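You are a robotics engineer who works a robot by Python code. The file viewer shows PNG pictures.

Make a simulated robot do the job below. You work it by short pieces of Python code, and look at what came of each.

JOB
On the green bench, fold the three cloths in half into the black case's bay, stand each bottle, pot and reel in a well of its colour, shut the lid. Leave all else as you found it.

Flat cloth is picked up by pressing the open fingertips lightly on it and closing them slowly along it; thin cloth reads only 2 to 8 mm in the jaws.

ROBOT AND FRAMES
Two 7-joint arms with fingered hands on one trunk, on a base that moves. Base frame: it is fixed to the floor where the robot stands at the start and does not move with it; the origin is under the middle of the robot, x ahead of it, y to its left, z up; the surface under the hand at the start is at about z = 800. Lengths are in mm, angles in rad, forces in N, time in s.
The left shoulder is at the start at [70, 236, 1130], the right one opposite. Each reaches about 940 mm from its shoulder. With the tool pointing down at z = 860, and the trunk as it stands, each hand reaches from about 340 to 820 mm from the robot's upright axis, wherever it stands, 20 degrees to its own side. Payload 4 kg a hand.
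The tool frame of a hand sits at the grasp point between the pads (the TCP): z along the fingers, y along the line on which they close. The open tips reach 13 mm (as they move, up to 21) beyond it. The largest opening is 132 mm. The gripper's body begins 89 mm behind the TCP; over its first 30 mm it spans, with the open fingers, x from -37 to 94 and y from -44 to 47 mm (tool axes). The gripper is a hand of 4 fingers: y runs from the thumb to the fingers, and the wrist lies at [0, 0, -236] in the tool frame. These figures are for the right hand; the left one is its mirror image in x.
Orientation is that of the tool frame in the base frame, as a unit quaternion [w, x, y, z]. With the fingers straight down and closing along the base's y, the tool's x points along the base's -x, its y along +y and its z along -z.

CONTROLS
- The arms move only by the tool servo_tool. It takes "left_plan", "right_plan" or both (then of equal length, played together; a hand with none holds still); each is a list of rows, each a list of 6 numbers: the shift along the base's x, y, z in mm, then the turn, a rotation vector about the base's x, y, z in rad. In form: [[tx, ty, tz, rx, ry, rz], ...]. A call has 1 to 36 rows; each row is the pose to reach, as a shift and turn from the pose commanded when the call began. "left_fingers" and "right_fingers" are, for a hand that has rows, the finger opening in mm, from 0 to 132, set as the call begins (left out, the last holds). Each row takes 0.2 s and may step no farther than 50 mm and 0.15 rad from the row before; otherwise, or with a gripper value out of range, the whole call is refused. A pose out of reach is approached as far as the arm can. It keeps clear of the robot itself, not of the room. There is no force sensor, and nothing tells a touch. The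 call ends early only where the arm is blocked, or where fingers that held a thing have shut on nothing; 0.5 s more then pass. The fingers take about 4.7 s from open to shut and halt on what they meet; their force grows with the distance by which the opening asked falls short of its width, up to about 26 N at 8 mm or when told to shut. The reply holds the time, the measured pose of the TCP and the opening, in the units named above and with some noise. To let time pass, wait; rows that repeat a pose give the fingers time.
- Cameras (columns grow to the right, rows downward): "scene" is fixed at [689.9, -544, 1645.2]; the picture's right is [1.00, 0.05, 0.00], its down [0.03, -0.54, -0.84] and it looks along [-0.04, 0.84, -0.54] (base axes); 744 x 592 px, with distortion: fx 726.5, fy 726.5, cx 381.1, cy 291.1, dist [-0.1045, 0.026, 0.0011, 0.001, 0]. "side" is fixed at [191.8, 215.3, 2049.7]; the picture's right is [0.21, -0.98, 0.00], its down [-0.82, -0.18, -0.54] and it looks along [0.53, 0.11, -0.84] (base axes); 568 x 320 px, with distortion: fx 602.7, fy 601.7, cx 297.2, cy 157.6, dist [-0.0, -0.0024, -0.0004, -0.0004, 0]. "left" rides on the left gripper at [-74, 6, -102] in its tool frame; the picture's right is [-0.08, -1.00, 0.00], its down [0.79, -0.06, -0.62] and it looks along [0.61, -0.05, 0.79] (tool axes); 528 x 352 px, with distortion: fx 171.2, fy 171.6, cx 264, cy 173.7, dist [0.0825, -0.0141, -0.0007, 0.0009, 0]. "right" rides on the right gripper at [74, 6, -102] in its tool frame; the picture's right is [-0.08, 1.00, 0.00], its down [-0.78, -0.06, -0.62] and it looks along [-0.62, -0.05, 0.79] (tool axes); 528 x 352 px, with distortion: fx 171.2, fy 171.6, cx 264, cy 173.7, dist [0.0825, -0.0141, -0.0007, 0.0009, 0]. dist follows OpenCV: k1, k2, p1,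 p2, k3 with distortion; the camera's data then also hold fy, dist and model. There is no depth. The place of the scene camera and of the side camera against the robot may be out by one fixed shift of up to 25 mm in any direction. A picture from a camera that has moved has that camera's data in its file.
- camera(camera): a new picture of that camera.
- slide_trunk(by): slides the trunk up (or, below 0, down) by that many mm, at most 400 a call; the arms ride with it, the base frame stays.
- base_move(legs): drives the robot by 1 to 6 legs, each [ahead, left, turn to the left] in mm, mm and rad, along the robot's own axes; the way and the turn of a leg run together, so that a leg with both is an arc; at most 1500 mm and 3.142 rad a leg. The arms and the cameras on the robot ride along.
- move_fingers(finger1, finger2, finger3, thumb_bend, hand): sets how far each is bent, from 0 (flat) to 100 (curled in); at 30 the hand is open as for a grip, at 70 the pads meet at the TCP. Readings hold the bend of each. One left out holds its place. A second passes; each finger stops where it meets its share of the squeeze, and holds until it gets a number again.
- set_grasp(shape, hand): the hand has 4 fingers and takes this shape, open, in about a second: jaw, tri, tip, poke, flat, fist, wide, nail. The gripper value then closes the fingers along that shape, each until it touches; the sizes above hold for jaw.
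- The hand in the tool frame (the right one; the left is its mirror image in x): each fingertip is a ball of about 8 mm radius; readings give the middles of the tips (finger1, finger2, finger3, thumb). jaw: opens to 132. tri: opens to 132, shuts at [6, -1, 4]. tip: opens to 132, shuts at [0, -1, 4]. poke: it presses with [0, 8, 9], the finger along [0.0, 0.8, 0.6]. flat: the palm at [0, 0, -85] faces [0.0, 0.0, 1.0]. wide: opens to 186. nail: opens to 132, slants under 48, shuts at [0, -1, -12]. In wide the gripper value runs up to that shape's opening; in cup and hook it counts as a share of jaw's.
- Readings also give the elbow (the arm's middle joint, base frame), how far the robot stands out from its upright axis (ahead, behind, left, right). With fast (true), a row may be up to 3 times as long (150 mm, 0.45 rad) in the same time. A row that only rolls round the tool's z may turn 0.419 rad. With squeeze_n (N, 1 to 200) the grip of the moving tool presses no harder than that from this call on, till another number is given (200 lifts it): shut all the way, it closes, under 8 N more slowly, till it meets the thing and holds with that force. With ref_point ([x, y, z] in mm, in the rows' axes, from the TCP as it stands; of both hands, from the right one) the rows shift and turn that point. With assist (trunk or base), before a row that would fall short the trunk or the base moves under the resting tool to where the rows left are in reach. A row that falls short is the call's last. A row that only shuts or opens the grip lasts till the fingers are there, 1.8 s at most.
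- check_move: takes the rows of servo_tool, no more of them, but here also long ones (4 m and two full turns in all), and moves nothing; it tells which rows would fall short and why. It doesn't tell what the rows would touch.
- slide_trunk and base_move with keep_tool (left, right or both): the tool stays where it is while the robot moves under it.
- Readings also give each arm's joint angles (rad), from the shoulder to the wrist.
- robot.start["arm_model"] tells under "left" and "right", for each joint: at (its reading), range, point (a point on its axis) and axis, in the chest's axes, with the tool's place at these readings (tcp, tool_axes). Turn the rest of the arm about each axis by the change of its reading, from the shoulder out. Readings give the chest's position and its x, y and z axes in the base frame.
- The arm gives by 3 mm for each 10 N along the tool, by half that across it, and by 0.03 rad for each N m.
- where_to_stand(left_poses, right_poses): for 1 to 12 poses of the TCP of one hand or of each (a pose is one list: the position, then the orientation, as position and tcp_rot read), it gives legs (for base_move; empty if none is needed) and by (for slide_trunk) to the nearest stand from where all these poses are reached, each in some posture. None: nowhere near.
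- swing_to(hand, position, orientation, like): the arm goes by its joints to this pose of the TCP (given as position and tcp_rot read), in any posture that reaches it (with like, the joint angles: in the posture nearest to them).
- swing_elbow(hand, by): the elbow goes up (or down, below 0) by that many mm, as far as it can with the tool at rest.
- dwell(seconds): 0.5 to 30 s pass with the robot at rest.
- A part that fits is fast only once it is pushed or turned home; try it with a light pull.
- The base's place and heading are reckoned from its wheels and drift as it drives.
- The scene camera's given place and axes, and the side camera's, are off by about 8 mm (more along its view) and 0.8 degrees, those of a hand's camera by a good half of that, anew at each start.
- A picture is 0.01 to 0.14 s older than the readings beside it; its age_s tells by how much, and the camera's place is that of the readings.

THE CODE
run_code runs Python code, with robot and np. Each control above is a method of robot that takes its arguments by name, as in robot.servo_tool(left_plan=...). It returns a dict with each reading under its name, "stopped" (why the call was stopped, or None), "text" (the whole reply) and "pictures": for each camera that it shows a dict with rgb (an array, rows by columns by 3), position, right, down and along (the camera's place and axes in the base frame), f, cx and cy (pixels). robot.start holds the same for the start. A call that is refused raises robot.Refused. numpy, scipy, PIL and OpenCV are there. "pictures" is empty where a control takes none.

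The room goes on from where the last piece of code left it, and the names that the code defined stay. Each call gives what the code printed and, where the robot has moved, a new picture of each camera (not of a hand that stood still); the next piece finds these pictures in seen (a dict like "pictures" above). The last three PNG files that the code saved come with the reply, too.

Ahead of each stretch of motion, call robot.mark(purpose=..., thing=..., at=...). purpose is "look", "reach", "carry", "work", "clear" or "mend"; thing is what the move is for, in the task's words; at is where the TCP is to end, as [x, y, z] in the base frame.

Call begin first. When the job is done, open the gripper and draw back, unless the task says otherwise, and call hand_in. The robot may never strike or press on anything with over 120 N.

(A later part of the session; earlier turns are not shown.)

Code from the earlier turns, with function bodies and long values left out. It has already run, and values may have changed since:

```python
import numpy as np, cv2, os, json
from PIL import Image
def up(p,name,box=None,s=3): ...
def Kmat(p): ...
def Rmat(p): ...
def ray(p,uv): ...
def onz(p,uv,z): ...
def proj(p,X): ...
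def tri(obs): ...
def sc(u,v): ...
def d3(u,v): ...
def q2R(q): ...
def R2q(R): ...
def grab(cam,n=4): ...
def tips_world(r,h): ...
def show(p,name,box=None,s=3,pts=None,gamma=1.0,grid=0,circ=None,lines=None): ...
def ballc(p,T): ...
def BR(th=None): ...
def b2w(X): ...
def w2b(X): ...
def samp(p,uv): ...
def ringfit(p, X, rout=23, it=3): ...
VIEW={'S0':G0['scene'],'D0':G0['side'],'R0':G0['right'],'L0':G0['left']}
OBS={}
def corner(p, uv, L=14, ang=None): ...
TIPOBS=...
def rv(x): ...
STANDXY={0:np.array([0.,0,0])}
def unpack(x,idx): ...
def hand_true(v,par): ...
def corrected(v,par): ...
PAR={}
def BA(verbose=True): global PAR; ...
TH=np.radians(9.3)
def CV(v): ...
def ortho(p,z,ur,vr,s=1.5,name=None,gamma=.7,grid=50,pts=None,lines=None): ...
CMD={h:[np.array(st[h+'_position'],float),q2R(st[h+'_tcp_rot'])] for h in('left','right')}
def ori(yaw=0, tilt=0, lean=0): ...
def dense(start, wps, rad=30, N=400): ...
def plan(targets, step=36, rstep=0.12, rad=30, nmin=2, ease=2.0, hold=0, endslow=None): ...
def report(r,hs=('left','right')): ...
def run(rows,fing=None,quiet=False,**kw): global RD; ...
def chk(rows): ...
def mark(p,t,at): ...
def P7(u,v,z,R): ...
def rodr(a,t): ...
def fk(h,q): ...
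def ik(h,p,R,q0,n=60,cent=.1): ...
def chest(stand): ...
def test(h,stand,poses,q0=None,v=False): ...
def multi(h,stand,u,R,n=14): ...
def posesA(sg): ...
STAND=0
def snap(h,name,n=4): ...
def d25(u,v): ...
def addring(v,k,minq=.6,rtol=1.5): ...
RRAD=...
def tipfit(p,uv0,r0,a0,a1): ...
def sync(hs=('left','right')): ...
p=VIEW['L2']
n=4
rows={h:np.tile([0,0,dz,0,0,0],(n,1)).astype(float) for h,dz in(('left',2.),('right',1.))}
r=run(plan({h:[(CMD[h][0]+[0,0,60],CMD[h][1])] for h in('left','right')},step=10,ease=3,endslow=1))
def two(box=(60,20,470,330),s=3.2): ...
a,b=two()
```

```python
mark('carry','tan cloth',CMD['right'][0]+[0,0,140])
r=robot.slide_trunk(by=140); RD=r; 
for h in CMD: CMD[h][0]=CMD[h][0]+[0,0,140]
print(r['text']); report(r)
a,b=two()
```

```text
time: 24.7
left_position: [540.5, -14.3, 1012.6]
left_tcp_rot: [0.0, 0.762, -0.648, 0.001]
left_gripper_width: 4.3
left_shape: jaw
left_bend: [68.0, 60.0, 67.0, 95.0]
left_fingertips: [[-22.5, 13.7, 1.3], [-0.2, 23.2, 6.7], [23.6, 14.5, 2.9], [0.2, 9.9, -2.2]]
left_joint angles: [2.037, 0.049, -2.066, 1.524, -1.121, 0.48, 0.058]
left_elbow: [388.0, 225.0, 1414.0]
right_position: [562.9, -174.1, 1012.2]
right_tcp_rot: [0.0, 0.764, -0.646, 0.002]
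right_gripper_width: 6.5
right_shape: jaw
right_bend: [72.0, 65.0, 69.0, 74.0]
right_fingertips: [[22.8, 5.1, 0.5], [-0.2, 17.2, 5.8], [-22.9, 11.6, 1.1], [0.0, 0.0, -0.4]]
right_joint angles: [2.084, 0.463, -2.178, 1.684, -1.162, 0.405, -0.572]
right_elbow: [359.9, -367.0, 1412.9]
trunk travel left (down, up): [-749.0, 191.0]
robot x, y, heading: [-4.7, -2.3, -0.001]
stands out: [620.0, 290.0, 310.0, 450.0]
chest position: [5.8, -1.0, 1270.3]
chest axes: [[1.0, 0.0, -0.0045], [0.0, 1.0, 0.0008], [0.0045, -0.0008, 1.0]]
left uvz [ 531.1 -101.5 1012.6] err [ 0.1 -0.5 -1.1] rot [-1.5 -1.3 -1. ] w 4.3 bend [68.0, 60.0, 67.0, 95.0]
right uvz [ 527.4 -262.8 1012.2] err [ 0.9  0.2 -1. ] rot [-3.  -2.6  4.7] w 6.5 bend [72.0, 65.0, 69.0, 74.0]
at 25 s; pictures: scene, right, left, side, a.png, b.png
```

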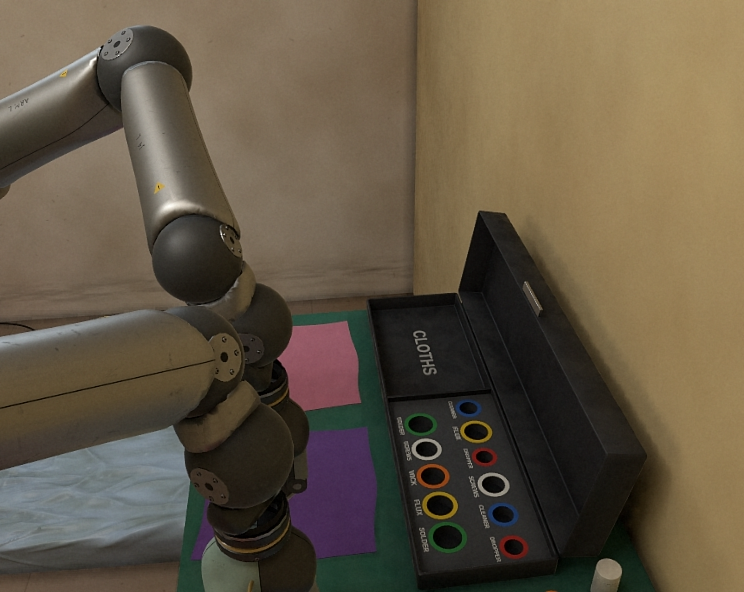

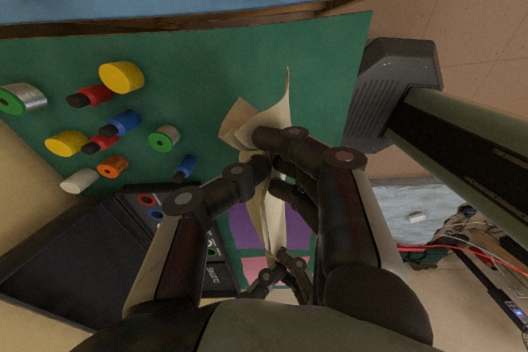

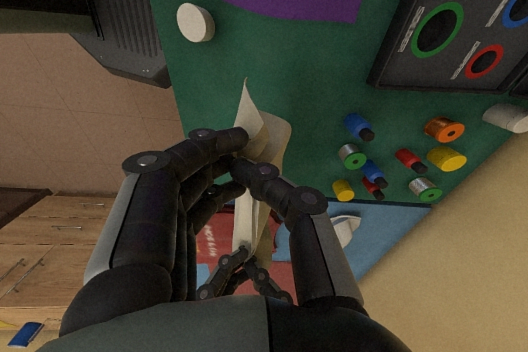

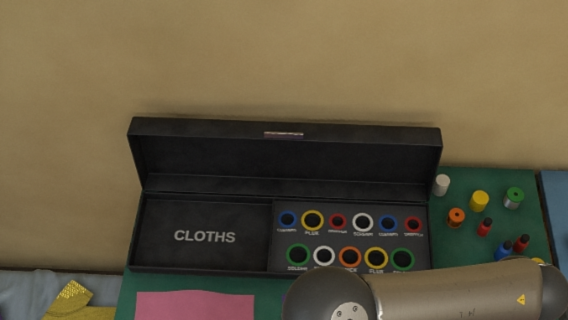

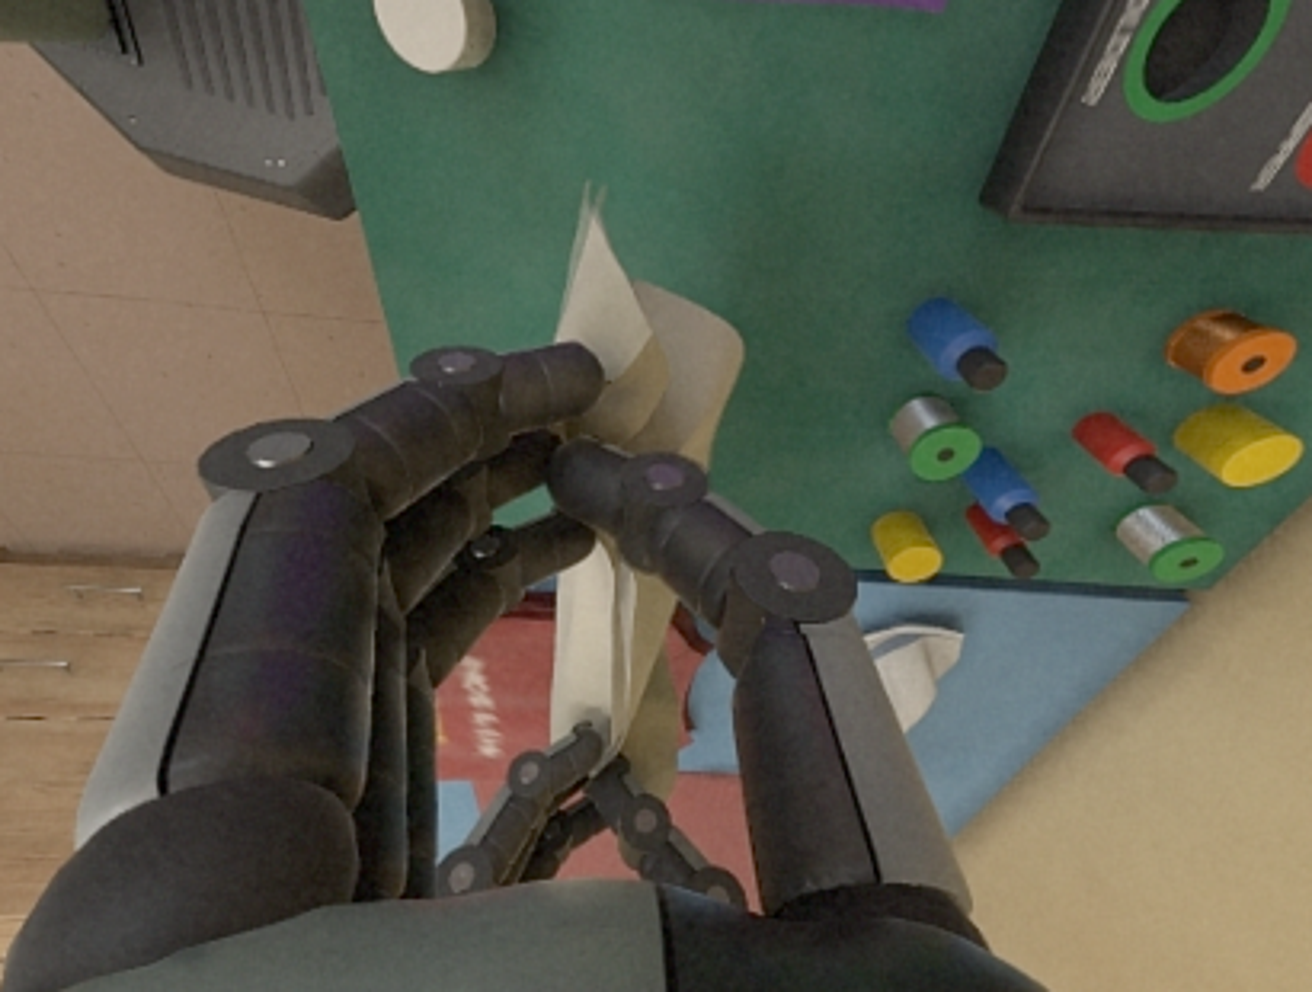

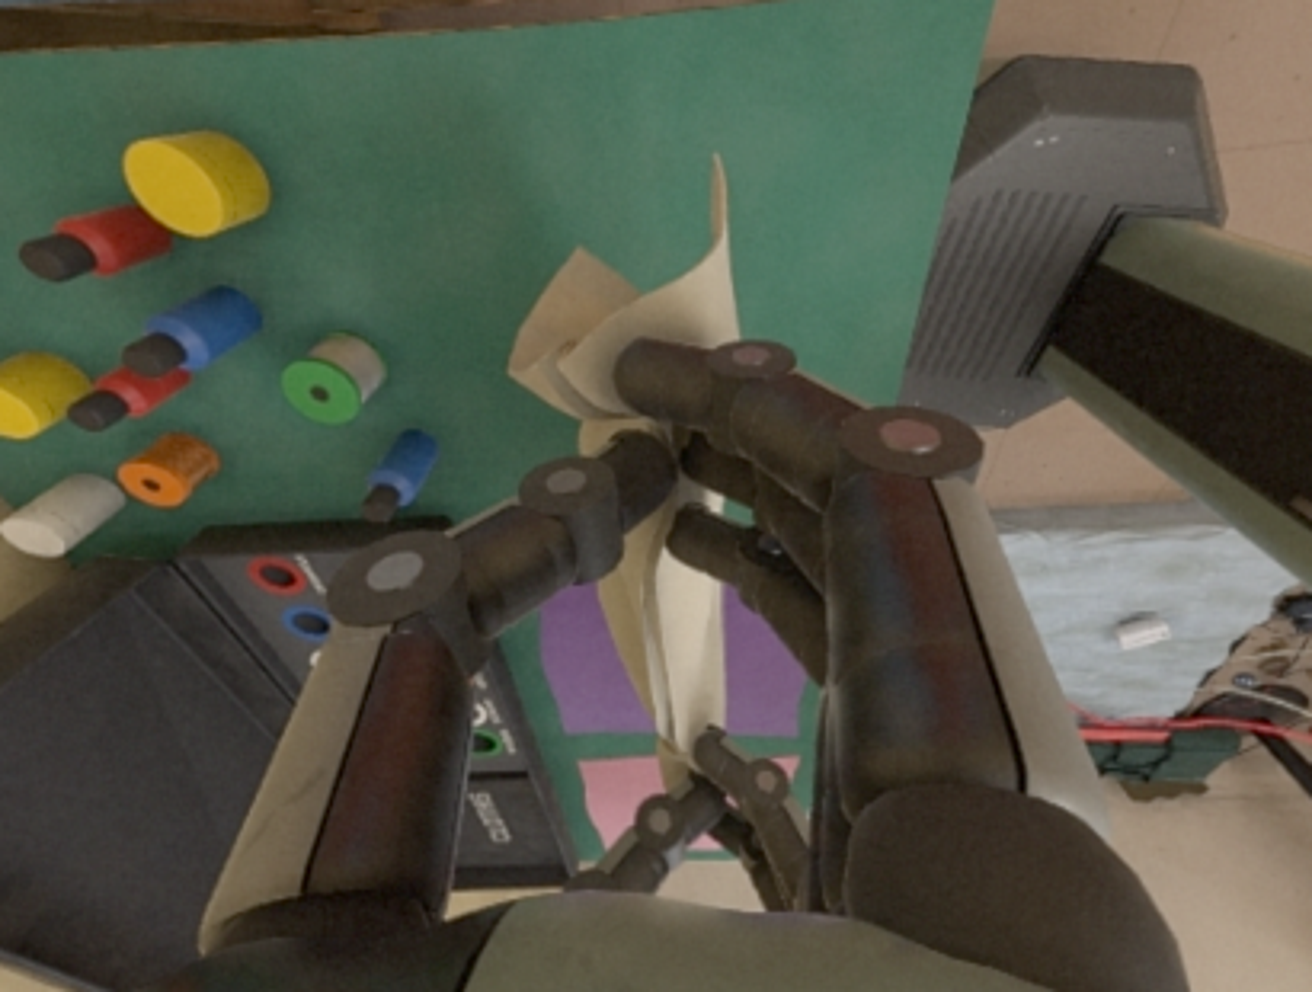

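```python
snap('left','L3'); snap('right','R3')
def drive(u,v,hd,thing,purpose='carry',hand='right',**kw):
    global RD,STAND
    x,y,h=RD['robot x, y, heading']; T=b2w([u,v,0])[:2]; ph=TH+np.radians(hd)-h
    d=rv([0,0,-h])[:2,:2]@(T-[x,y])
    M=np.eye(2) if abs(ph)<1e-4 else np.array([[np.sin(ph),-(1-np.cos(ph))],[1-np.cos(ph),np.sin(ph)]])/ph
    al=np.linalg.solve(M,d); at=rv([0,0,ph])@(CMD[hand][0]-[x,y,0])+[T[0],T[1],0]
    mark(purpose,thing,at); r=robot.base_move(legs=[[float(al[0]),float(al[1]),float(ph)]],**kw); RD=r; STAND+=1
    x,y,h=r['robot x, y, heading']; STANDXY[STAND]=np.array([x,y,0.]); sync()
    print(r['stopped'],'t',r['time'],'base',w2b([x,y,0]),np.degrees(h-TH)); report(r); return r
r=drive(105,225,6,'tan cloth')
S2=grab('scene',4); show(S2,'a.png',(250,280,620,592),3.5,gamma=.7)
a=snap('left','L4'); b=snap('right','R4'); show(a,'b.png',None,2.5,gamma=.7); show(b,'c.png',None,2.5,gamma=.7);
```

```text
None t 30.9 base [114.9 223.9   0. ] 5.997973129992981
left uvz [ 650.5  265.5 1013.2] err [0. 0. 0.] rot [0. 0. 0.] w 4.3 bend [68.0, 60.0, 67.0, 92.0]
right uvz [ 689.1  109.4 1012.7] err [0. 0. 0.] rot [0. 0. 0.] w 4.3 bend [73.0, 64.0, 69.0, 72.0]
at 32 s; pictures: scene, right, left, side, a.png, b.png, c.png
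```

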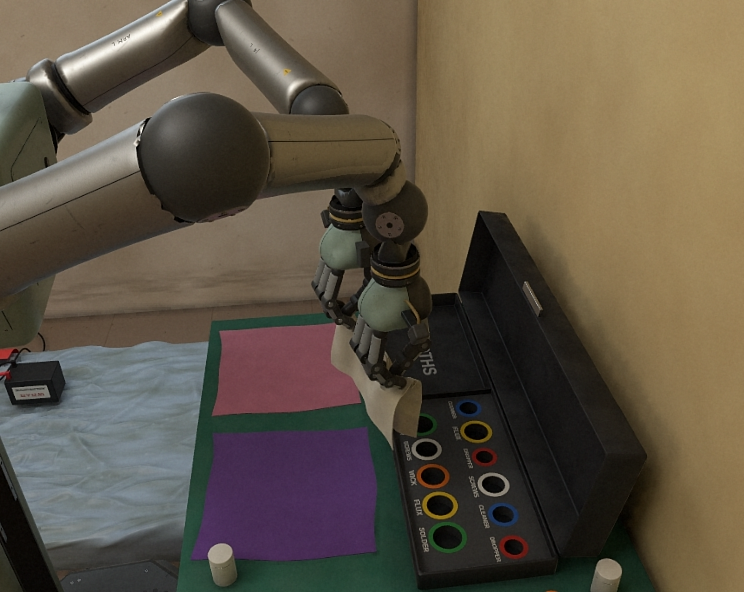

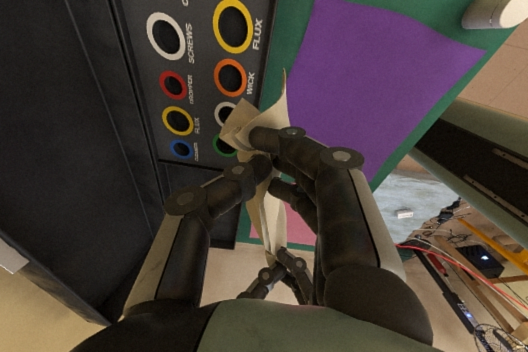

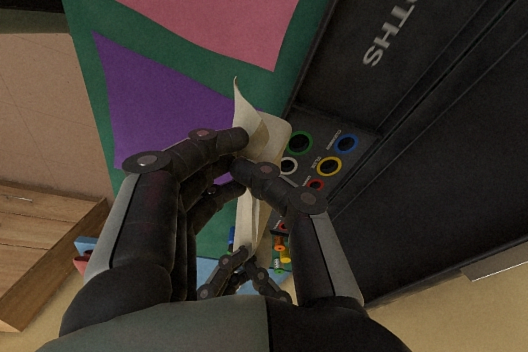

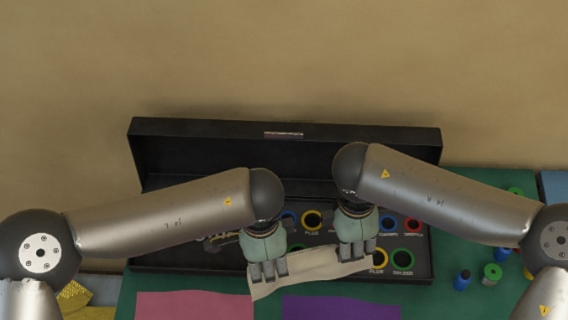

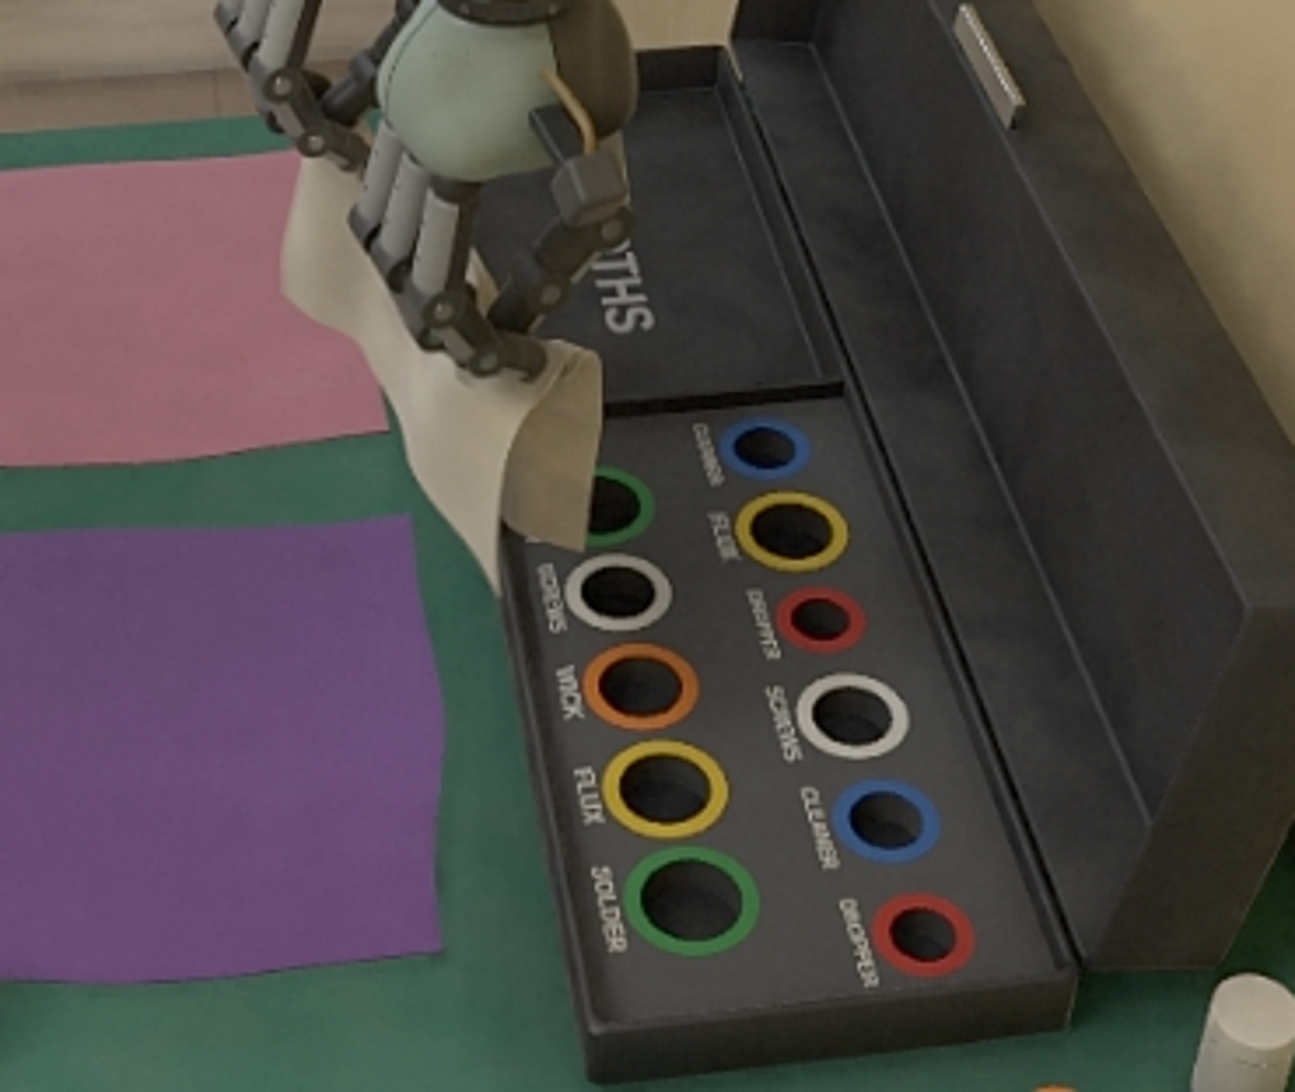

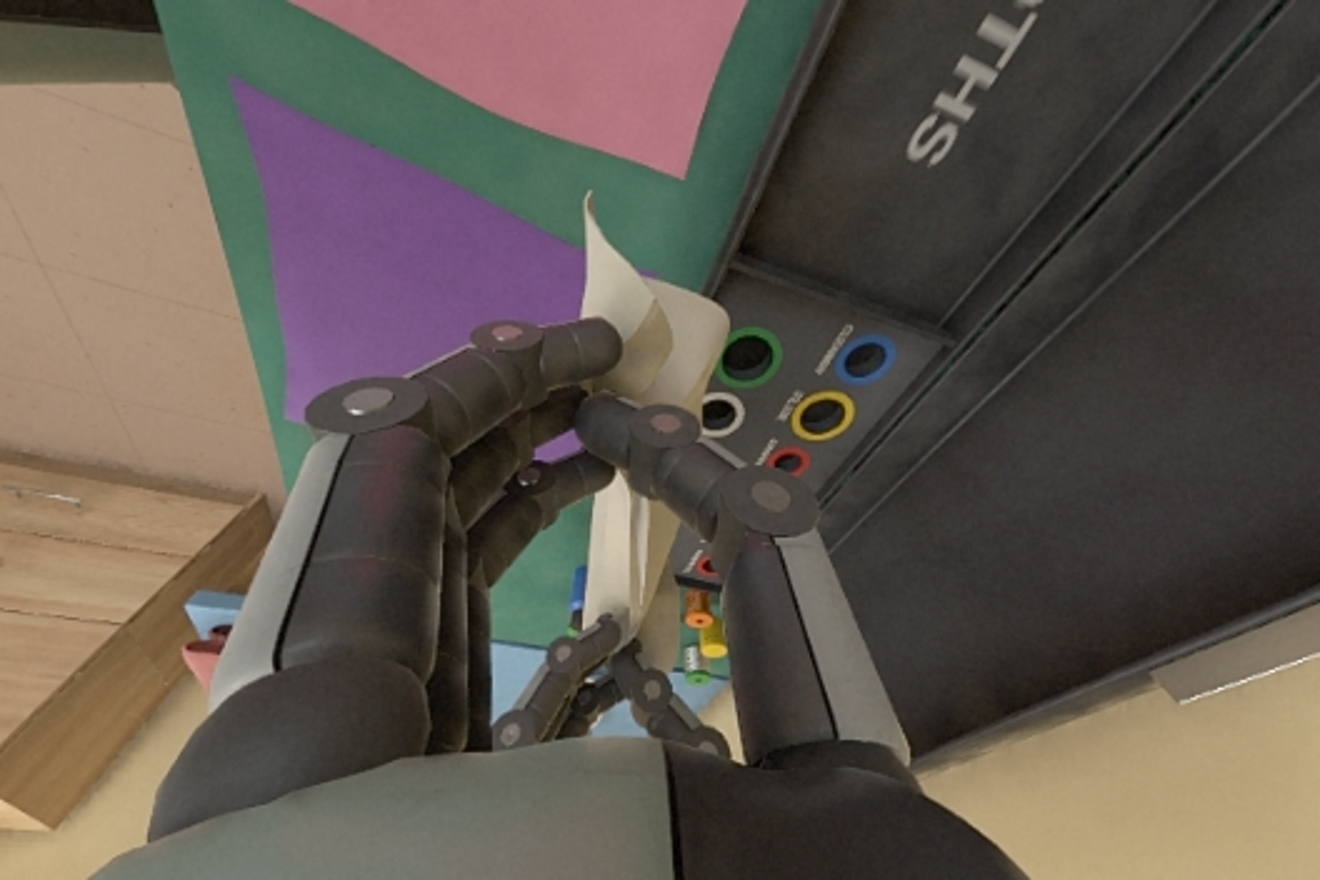

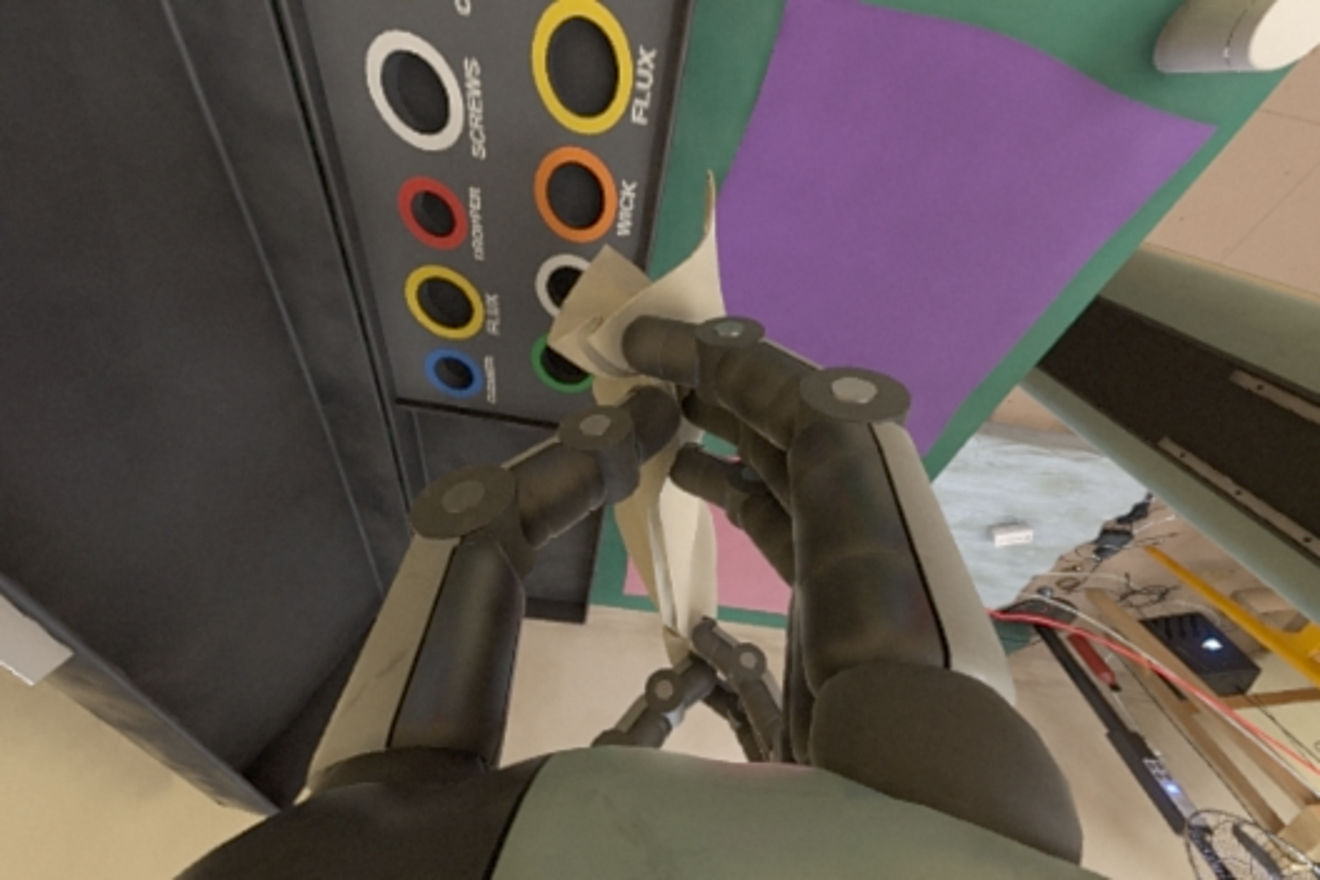

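```python
def ringsearch(v,k,R=10):
    p=CV(v); best=None
    for du,dv in [(0,0),(4,0),(-4,0),(0,4),(0,-4),(8,0),(-8,0),(0,8),(0,-8)]:
        if max(abs(du),abs(dv))>R: continue
        X=PAR['X_'+k]+b2w([du,dv,0]); uv=proj(p,X)
        if not(8<uv[0]<p['rgb'].shape[1]-8 and 8<uv[1]<p['rgb'].shape[0]-8) or (X-p['position'])@p['along']<=0: return None
        try: f=ringfit(p,X,RRAD[k],4)
        except Exception: f=None
        if f and abs(f[1]-RRAD[k])<1.0 and f[3]>.7: return f
    return None
def addrings(v,keys=None,R=10):
    got=[]
    for k in keys or RRAD:
        f=ringsearch(v,k,R)
        if f: OBS[k][v]=f[0]; got.append(k)
    print(v,got)
def addcorners(v,keys,tol=6,L=10):
    for k in keys:
        uv=proj(CV(v),PAR['X_'+k])
        try: cc=corner(VIEW[v],uv,L)
        except Exception: continue
        print(v,k,uv,cc)
        if np.linalg.norm(cc-uv)<tol: OBS[k][v]=cc
addrings('L3',['grB','redB']); addrings('R3',['redB'])
addrings('L4',['blueA','yelB','grA']); addrings('R4',['blueA','yelB','redA','whB','or','yelA'])
OBS['pink_far_R']['L4']=corner(VIEW['L4'],d25(685,180),10); OBS['pur_near_L']['L4']=corner(VIEW['L4'],d25(230,75),10); OBS['pur_near_R']['R4']=corner(VIEW['R4'],d25(1216,127),10)
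BA()
zr=PAR['z_rim'][0]
i1=ortho(CV('D1'),zr,(670,920),(240,600),2.5,gamma=.45,grid=20); i2=ortho(CV('S0'),zr,(670,920),(240,600),2.5,gamma=.45,grid=20)
Image.fromarray(np.r_[i1,i2]).save('a.png')
i1=ortho(CV('D1'),803,(670,920),(240,600),2.5,gamma=.45,grid=20); i2=ortho(CV('S0'),803,(670,920),(240,600),2.5,gamma=.45,grid=20)
Image.fromarray(np.r_[i1,i2]).save('b.png')
```

```text
L3 ['grB', 'redB']
R3 ['redB']
L4 ['blueA', 'yelB', 'grA']
R4 ['blueA', 'yelB', 'redA', 'whB', 'or', 'yelA']
Traceback (most recent call last):
  File "code24", line 27, in <module>
    OBS['pink_far_R']['L4']=corner(VIEW['L4'],d25(685,180),10); OBS['pur_near_L']['L4']=corner(VIEW['L4'],d25(230,75),10); OBS['pur_near_R']['R4']=corner(VIEW['R4'],d25(1216,127),10)
                                                                                                                                                   ~~~~~~^^^^^^^^^^^^^^^^^^^^^^^^^^^^^
  File "code6", line 22, in corner
    e=np.array(e); m=e.mean(0); n=np.linalg.svd(e-m)[2][1]; A.append(n); b.append(n@m)
                                  ~~~~~~~~~~~~~^^^^^
numpy.linalg.LinAlgError: 1-dimensional array given. Array must be at least two-dimensional
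at 32 s; pictures: none, as the robot has not moved
```

```python
OBS['pur_near_R']['R4']=d25(1216,127)
BA()
zr=PAR['z_rim'][0]
i1=ortho(CV('D1'),zr,(670,920),(240,600),2.5,gamma=.45,grid=20); i2=ortho(CV('S0'),zr,(670,920),(240,600),2.5,gamma=.45,grid=20)
Image.fromarray(np.r_[i1,i2]).save('a.png')
i1=ortho(CV('D1'),803,(670,920),(240,600),2.5,gamma=.45,grid=20); i2=ortho(CV('S0'),803,(670,920),(240,600),2.5,gamma=.45,grid=20)
Image.fromarray(np.r_[i1,i2]).save('b.png')
for v in('L4','R4'): print(v,w2b(hand_true(v,PAR)[1]-VIEW[v]['tcp']))
```

```text
S0 rms 0.23 []
D0 rms 0.31 []
L4 rms 0.05 []
R4 rms 0.05 []
R0 rms 0.27 []
L3 rms 0.02 []
R3 rms 0.05 []
L1 rms 0.12 []
D1 rms 0.06 []
R1 rms 0.24 []
L2 rms 0.02 []
R2 rms 0.03 []
L0 rms 0.14 []
shift [ -5.6   1.  -21.8] +- [5.  4.9 5.3]
cam_scene [ 0.6  2.3 -4.6  6.5 11.9 -5.3] +- [4.6 4.6 4.8 2.  2.6 2.7]
cam_side [-2.  -2.   0.3  0.7  4.8 -2.6] +- [4.7 4.7 4.7 3.2 3.5 2.8]
cam_left [-3.4 -4.1 -2.8  3.9 -0.4  0.6] +- [0.9 0.8 0.8 3.  3.3 3.2]
arm_left [-1.3 -2.4  0.3 -8.7  0.4 -0.6] +- [1.6 1.9 1.5 3.5 2.5 2.7]
cam_right [ 0.8  4.3 -2.2  3.3  0.2 -1.1] +- [0.7 0.6 0.8 2.4 2.6 3.2]
arm_right [ 1.4  2.4  0.2  2.8 -2.8 -0.2] +- [1.6 1.9 1.5 2.3 2.5 2.7]
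pose_R0 [-0.8  0.7  0.8  1.7  0.3  2.7] +- [1.  1.  0.8 2.8 2.7 2.1]
pose_L0 [ 0.4 -0.6  0.9 -3.7 -1.5 -1.1] +- [1.1 1.1 1.  3.4 2.9 2.5]
pose_L1 [-0.3  0.2  0.  -0.9  0.5 -0.8] +- [0.8 0.8 0.8 2.7 2.6 2.1]
pose_R1 [ 0.4  0.  -0.1 -0.7 -0.2 -0.5] +- [0.8 0.8 0.8 2.4 2.6 1.9]
pose_L2 [-0.6 -0.1 -0.2 -0.1  0.5  0.1] +- [0.8 0.8 0.8 3.  2.9 2.4]
pose_R2 [ 0.6 -0.3 -0.5  0.2 -0.4  0. ] +- [0.8 0.8 0.8 3.  2.9 2.3]
pose_L3 [-0.4  0.2 -0.4 -0.   1.3  0.1] +- [1.  0.9 1.1 2.8 2.6 2.5]
pose_R3 [ 0.8 -0.2  0.4  0.4 -1.6 -1.6] +- [1.1 1.1 1.1 2.7 2.8 2.7]
pose_L4 [ 0.4 -0.5 -0.1 -0.8 -0.5  1. ] +- [1.1 1.1 0.8 2.9 2.6 2.6]
stand_1 [-0.2 -0.9  1. ] +- [1.4 2.2 3.1]
pose_R4 [-0.4  0.5 -0.5  1.  -0.7 -0.6] +- [1.1 1.1 0.9 2.7 2.6 2.6]
z_foam [822.1] +- [1.8]
z_cloth [800.1] +- [1.7]
z_rim [833.2] +- [2.5]
L4 [-1.7 -3.1  0.2]
R4 [ 1.2  2.4 -0.4]
at 32 s; pictures: a.png, b.png
```

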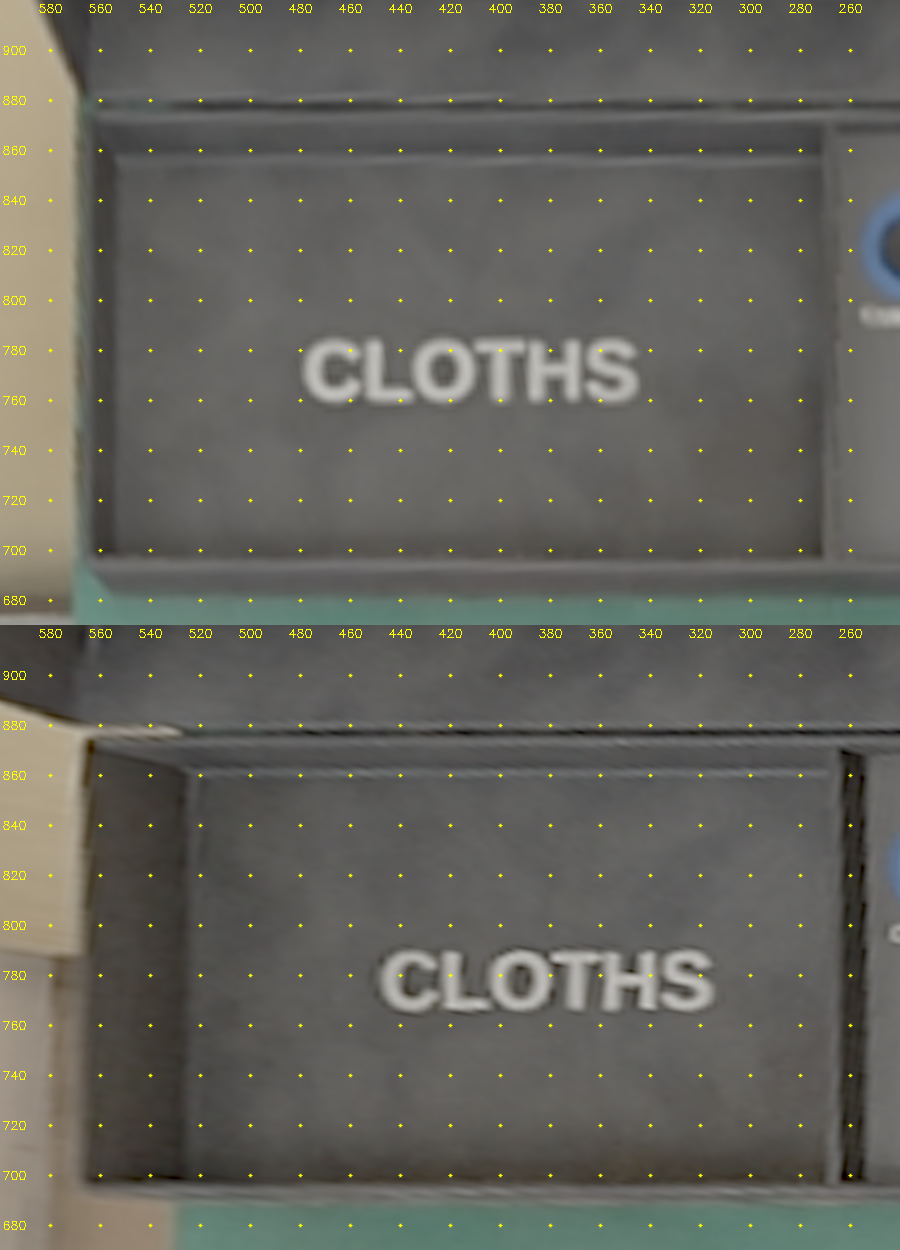

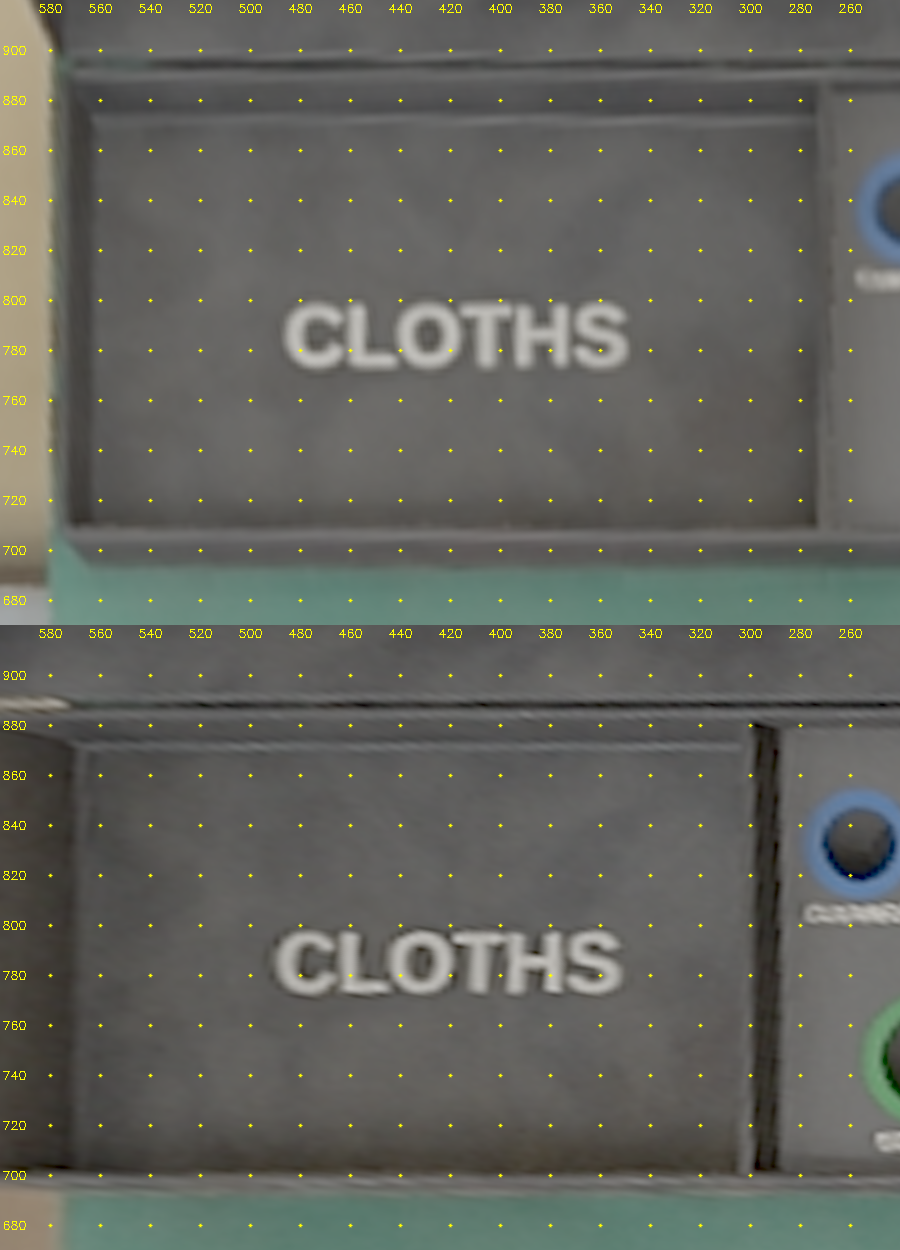

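```python
p=CV('R3'); Rc_,t=hand_true('R3',PAR); Rt=Rc_@VIEW['R3']['Rt']
for n_,uv,x in[('DIP',(295,131),32),('PIP',(345,156.6),34),('thIP',(237,170.6),10),('thMCP',(183.4,197.5),12)]:
    o=Rt.T@(p['position']-t); d=Rt.T@ray(p,uv)[0]; print(n_,o+d*(x-o[0])/d[0])
def pair(u,vc,z,tilt,half=80.5,du=(2.3,-2.3)):
    return {'left':(b2w([u+du[0],vc+half,z]),ori(90,tilt)),'right':(b2w([u+du[1],vc-half,z]),ori(90,tilt))}
def pplan(wps,**kw): return plan({h:[w[h] for w in wps] for h in('left','right')},**kw)
w1=pair(845,415,972,22)
rows=pplan([w1],step=22,ease=3,endslow=5); chk(rows)
```

```text
DIP [ 32.   23.7 -12. ]
PIP [ 34.   39.3 -43.7]
thIP [ 10.  -12.6 -16.4]
thMCP [ 12.  -37.2 -40. ]
18 every row is in reach
left fingertips at the last pose, as now bent (base frame): [[740.0, 646.0, 966.0], [737.0, 622.0, 957.0], [747.0, 601.0, 964.0], [746.0, 624.0, 970.0]]
right fingertips at the last pose, as now bent (base frame): [[778.0, 444.0, 971.0], [763.0, 465.0, 961.0], [763.0, 489.0, 966.0], [777.0, 468.0, 973.0]]
at 32 s; pictures: scene, side
```

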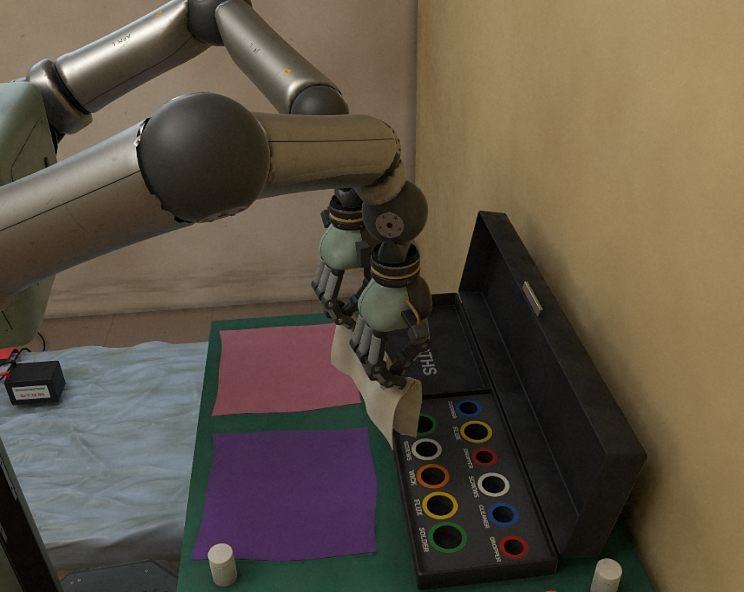

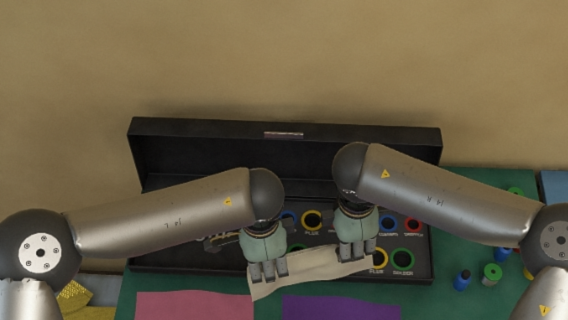

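```python
ARMERR={'left':b2w([-1.7,-3.1,.2]),'right':b2w([1.2,2.4,-.4])}
def pinch(h): t=np.array(RD[h+'_fingertips']); return (t[1]+t[3])/2
def pair(u,vc,z,tilt,half=79,skew=0):
    R=ori(90,tilt); return {h:(b2w([u+skew*sg,vc+half*sg,z])-ARMERR[h]-R@PIN[h],R) for h,sg in(('left',1),('right',-1))}
PIN={h:pinch(h)*[0,1,1] for h in('left','right')}; print(PIN)
w1=pair(848,415,966,22,half=78)
rows=pplan([w1],step=22,ease=3,endslow=5); chk(rows)
mark('carry','tan cloth',w1['right'][0]); r=run(rows)
def fixed(sbox=(330,240,560,470),dbox=(110,110,330,300)):
    s=grab('scene',3); d=grab('side',3); show(s,'c.png',sbox,5,gamma=.7); show(d,'d.png',dbox,5,gamma=.7); return s,d
a=grab('left',2); b=grab('right',2)
Image.fromarray(np.concatenate([show(x,None,(90,10,440,330),2.4,gamma=.7) for x in(a,b)],1)).save('a.png')
s,d=fixed()
```

```text
{'left': array([ 0. , 16.7,  2.9]), 'right': array([-0. ,  8.9,  2.9])}
19 every row is in reach
left fingertips at the last pose, as now bent (base frame): [[757.0, 650.0, 969.0], [753.0, 626.0, 959.0], [764.0, 604.0, 966.0], [763.0, 627.0, 973.0]]
right fingertips at the last pose, as now bent (base frame): [[789.0, 446.0, 972.0], [774.0, 467.0, 961.0], [774.0, 491.0, 967.0], [788.0, 469.0, 973.0]]
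t 36.0 rows 19
left uvz [864.9 496.5 974.1] err [ 0.8  0.4 -0.6] rot [-6.7  6.1  0.8] w 4.3 bend [68.0, 60.0, 67.0, 95.0]
right uvz [854.3 336.1 971.9] err [ 0.3  1.5 -0.5] rot [-1.4  2.9  1.8] w 3.8 bend [73.0, 64.0, 69.0, 72.0]
at 37 s; pictures: scene, right, left, side, a.png, c.png, d.png
```

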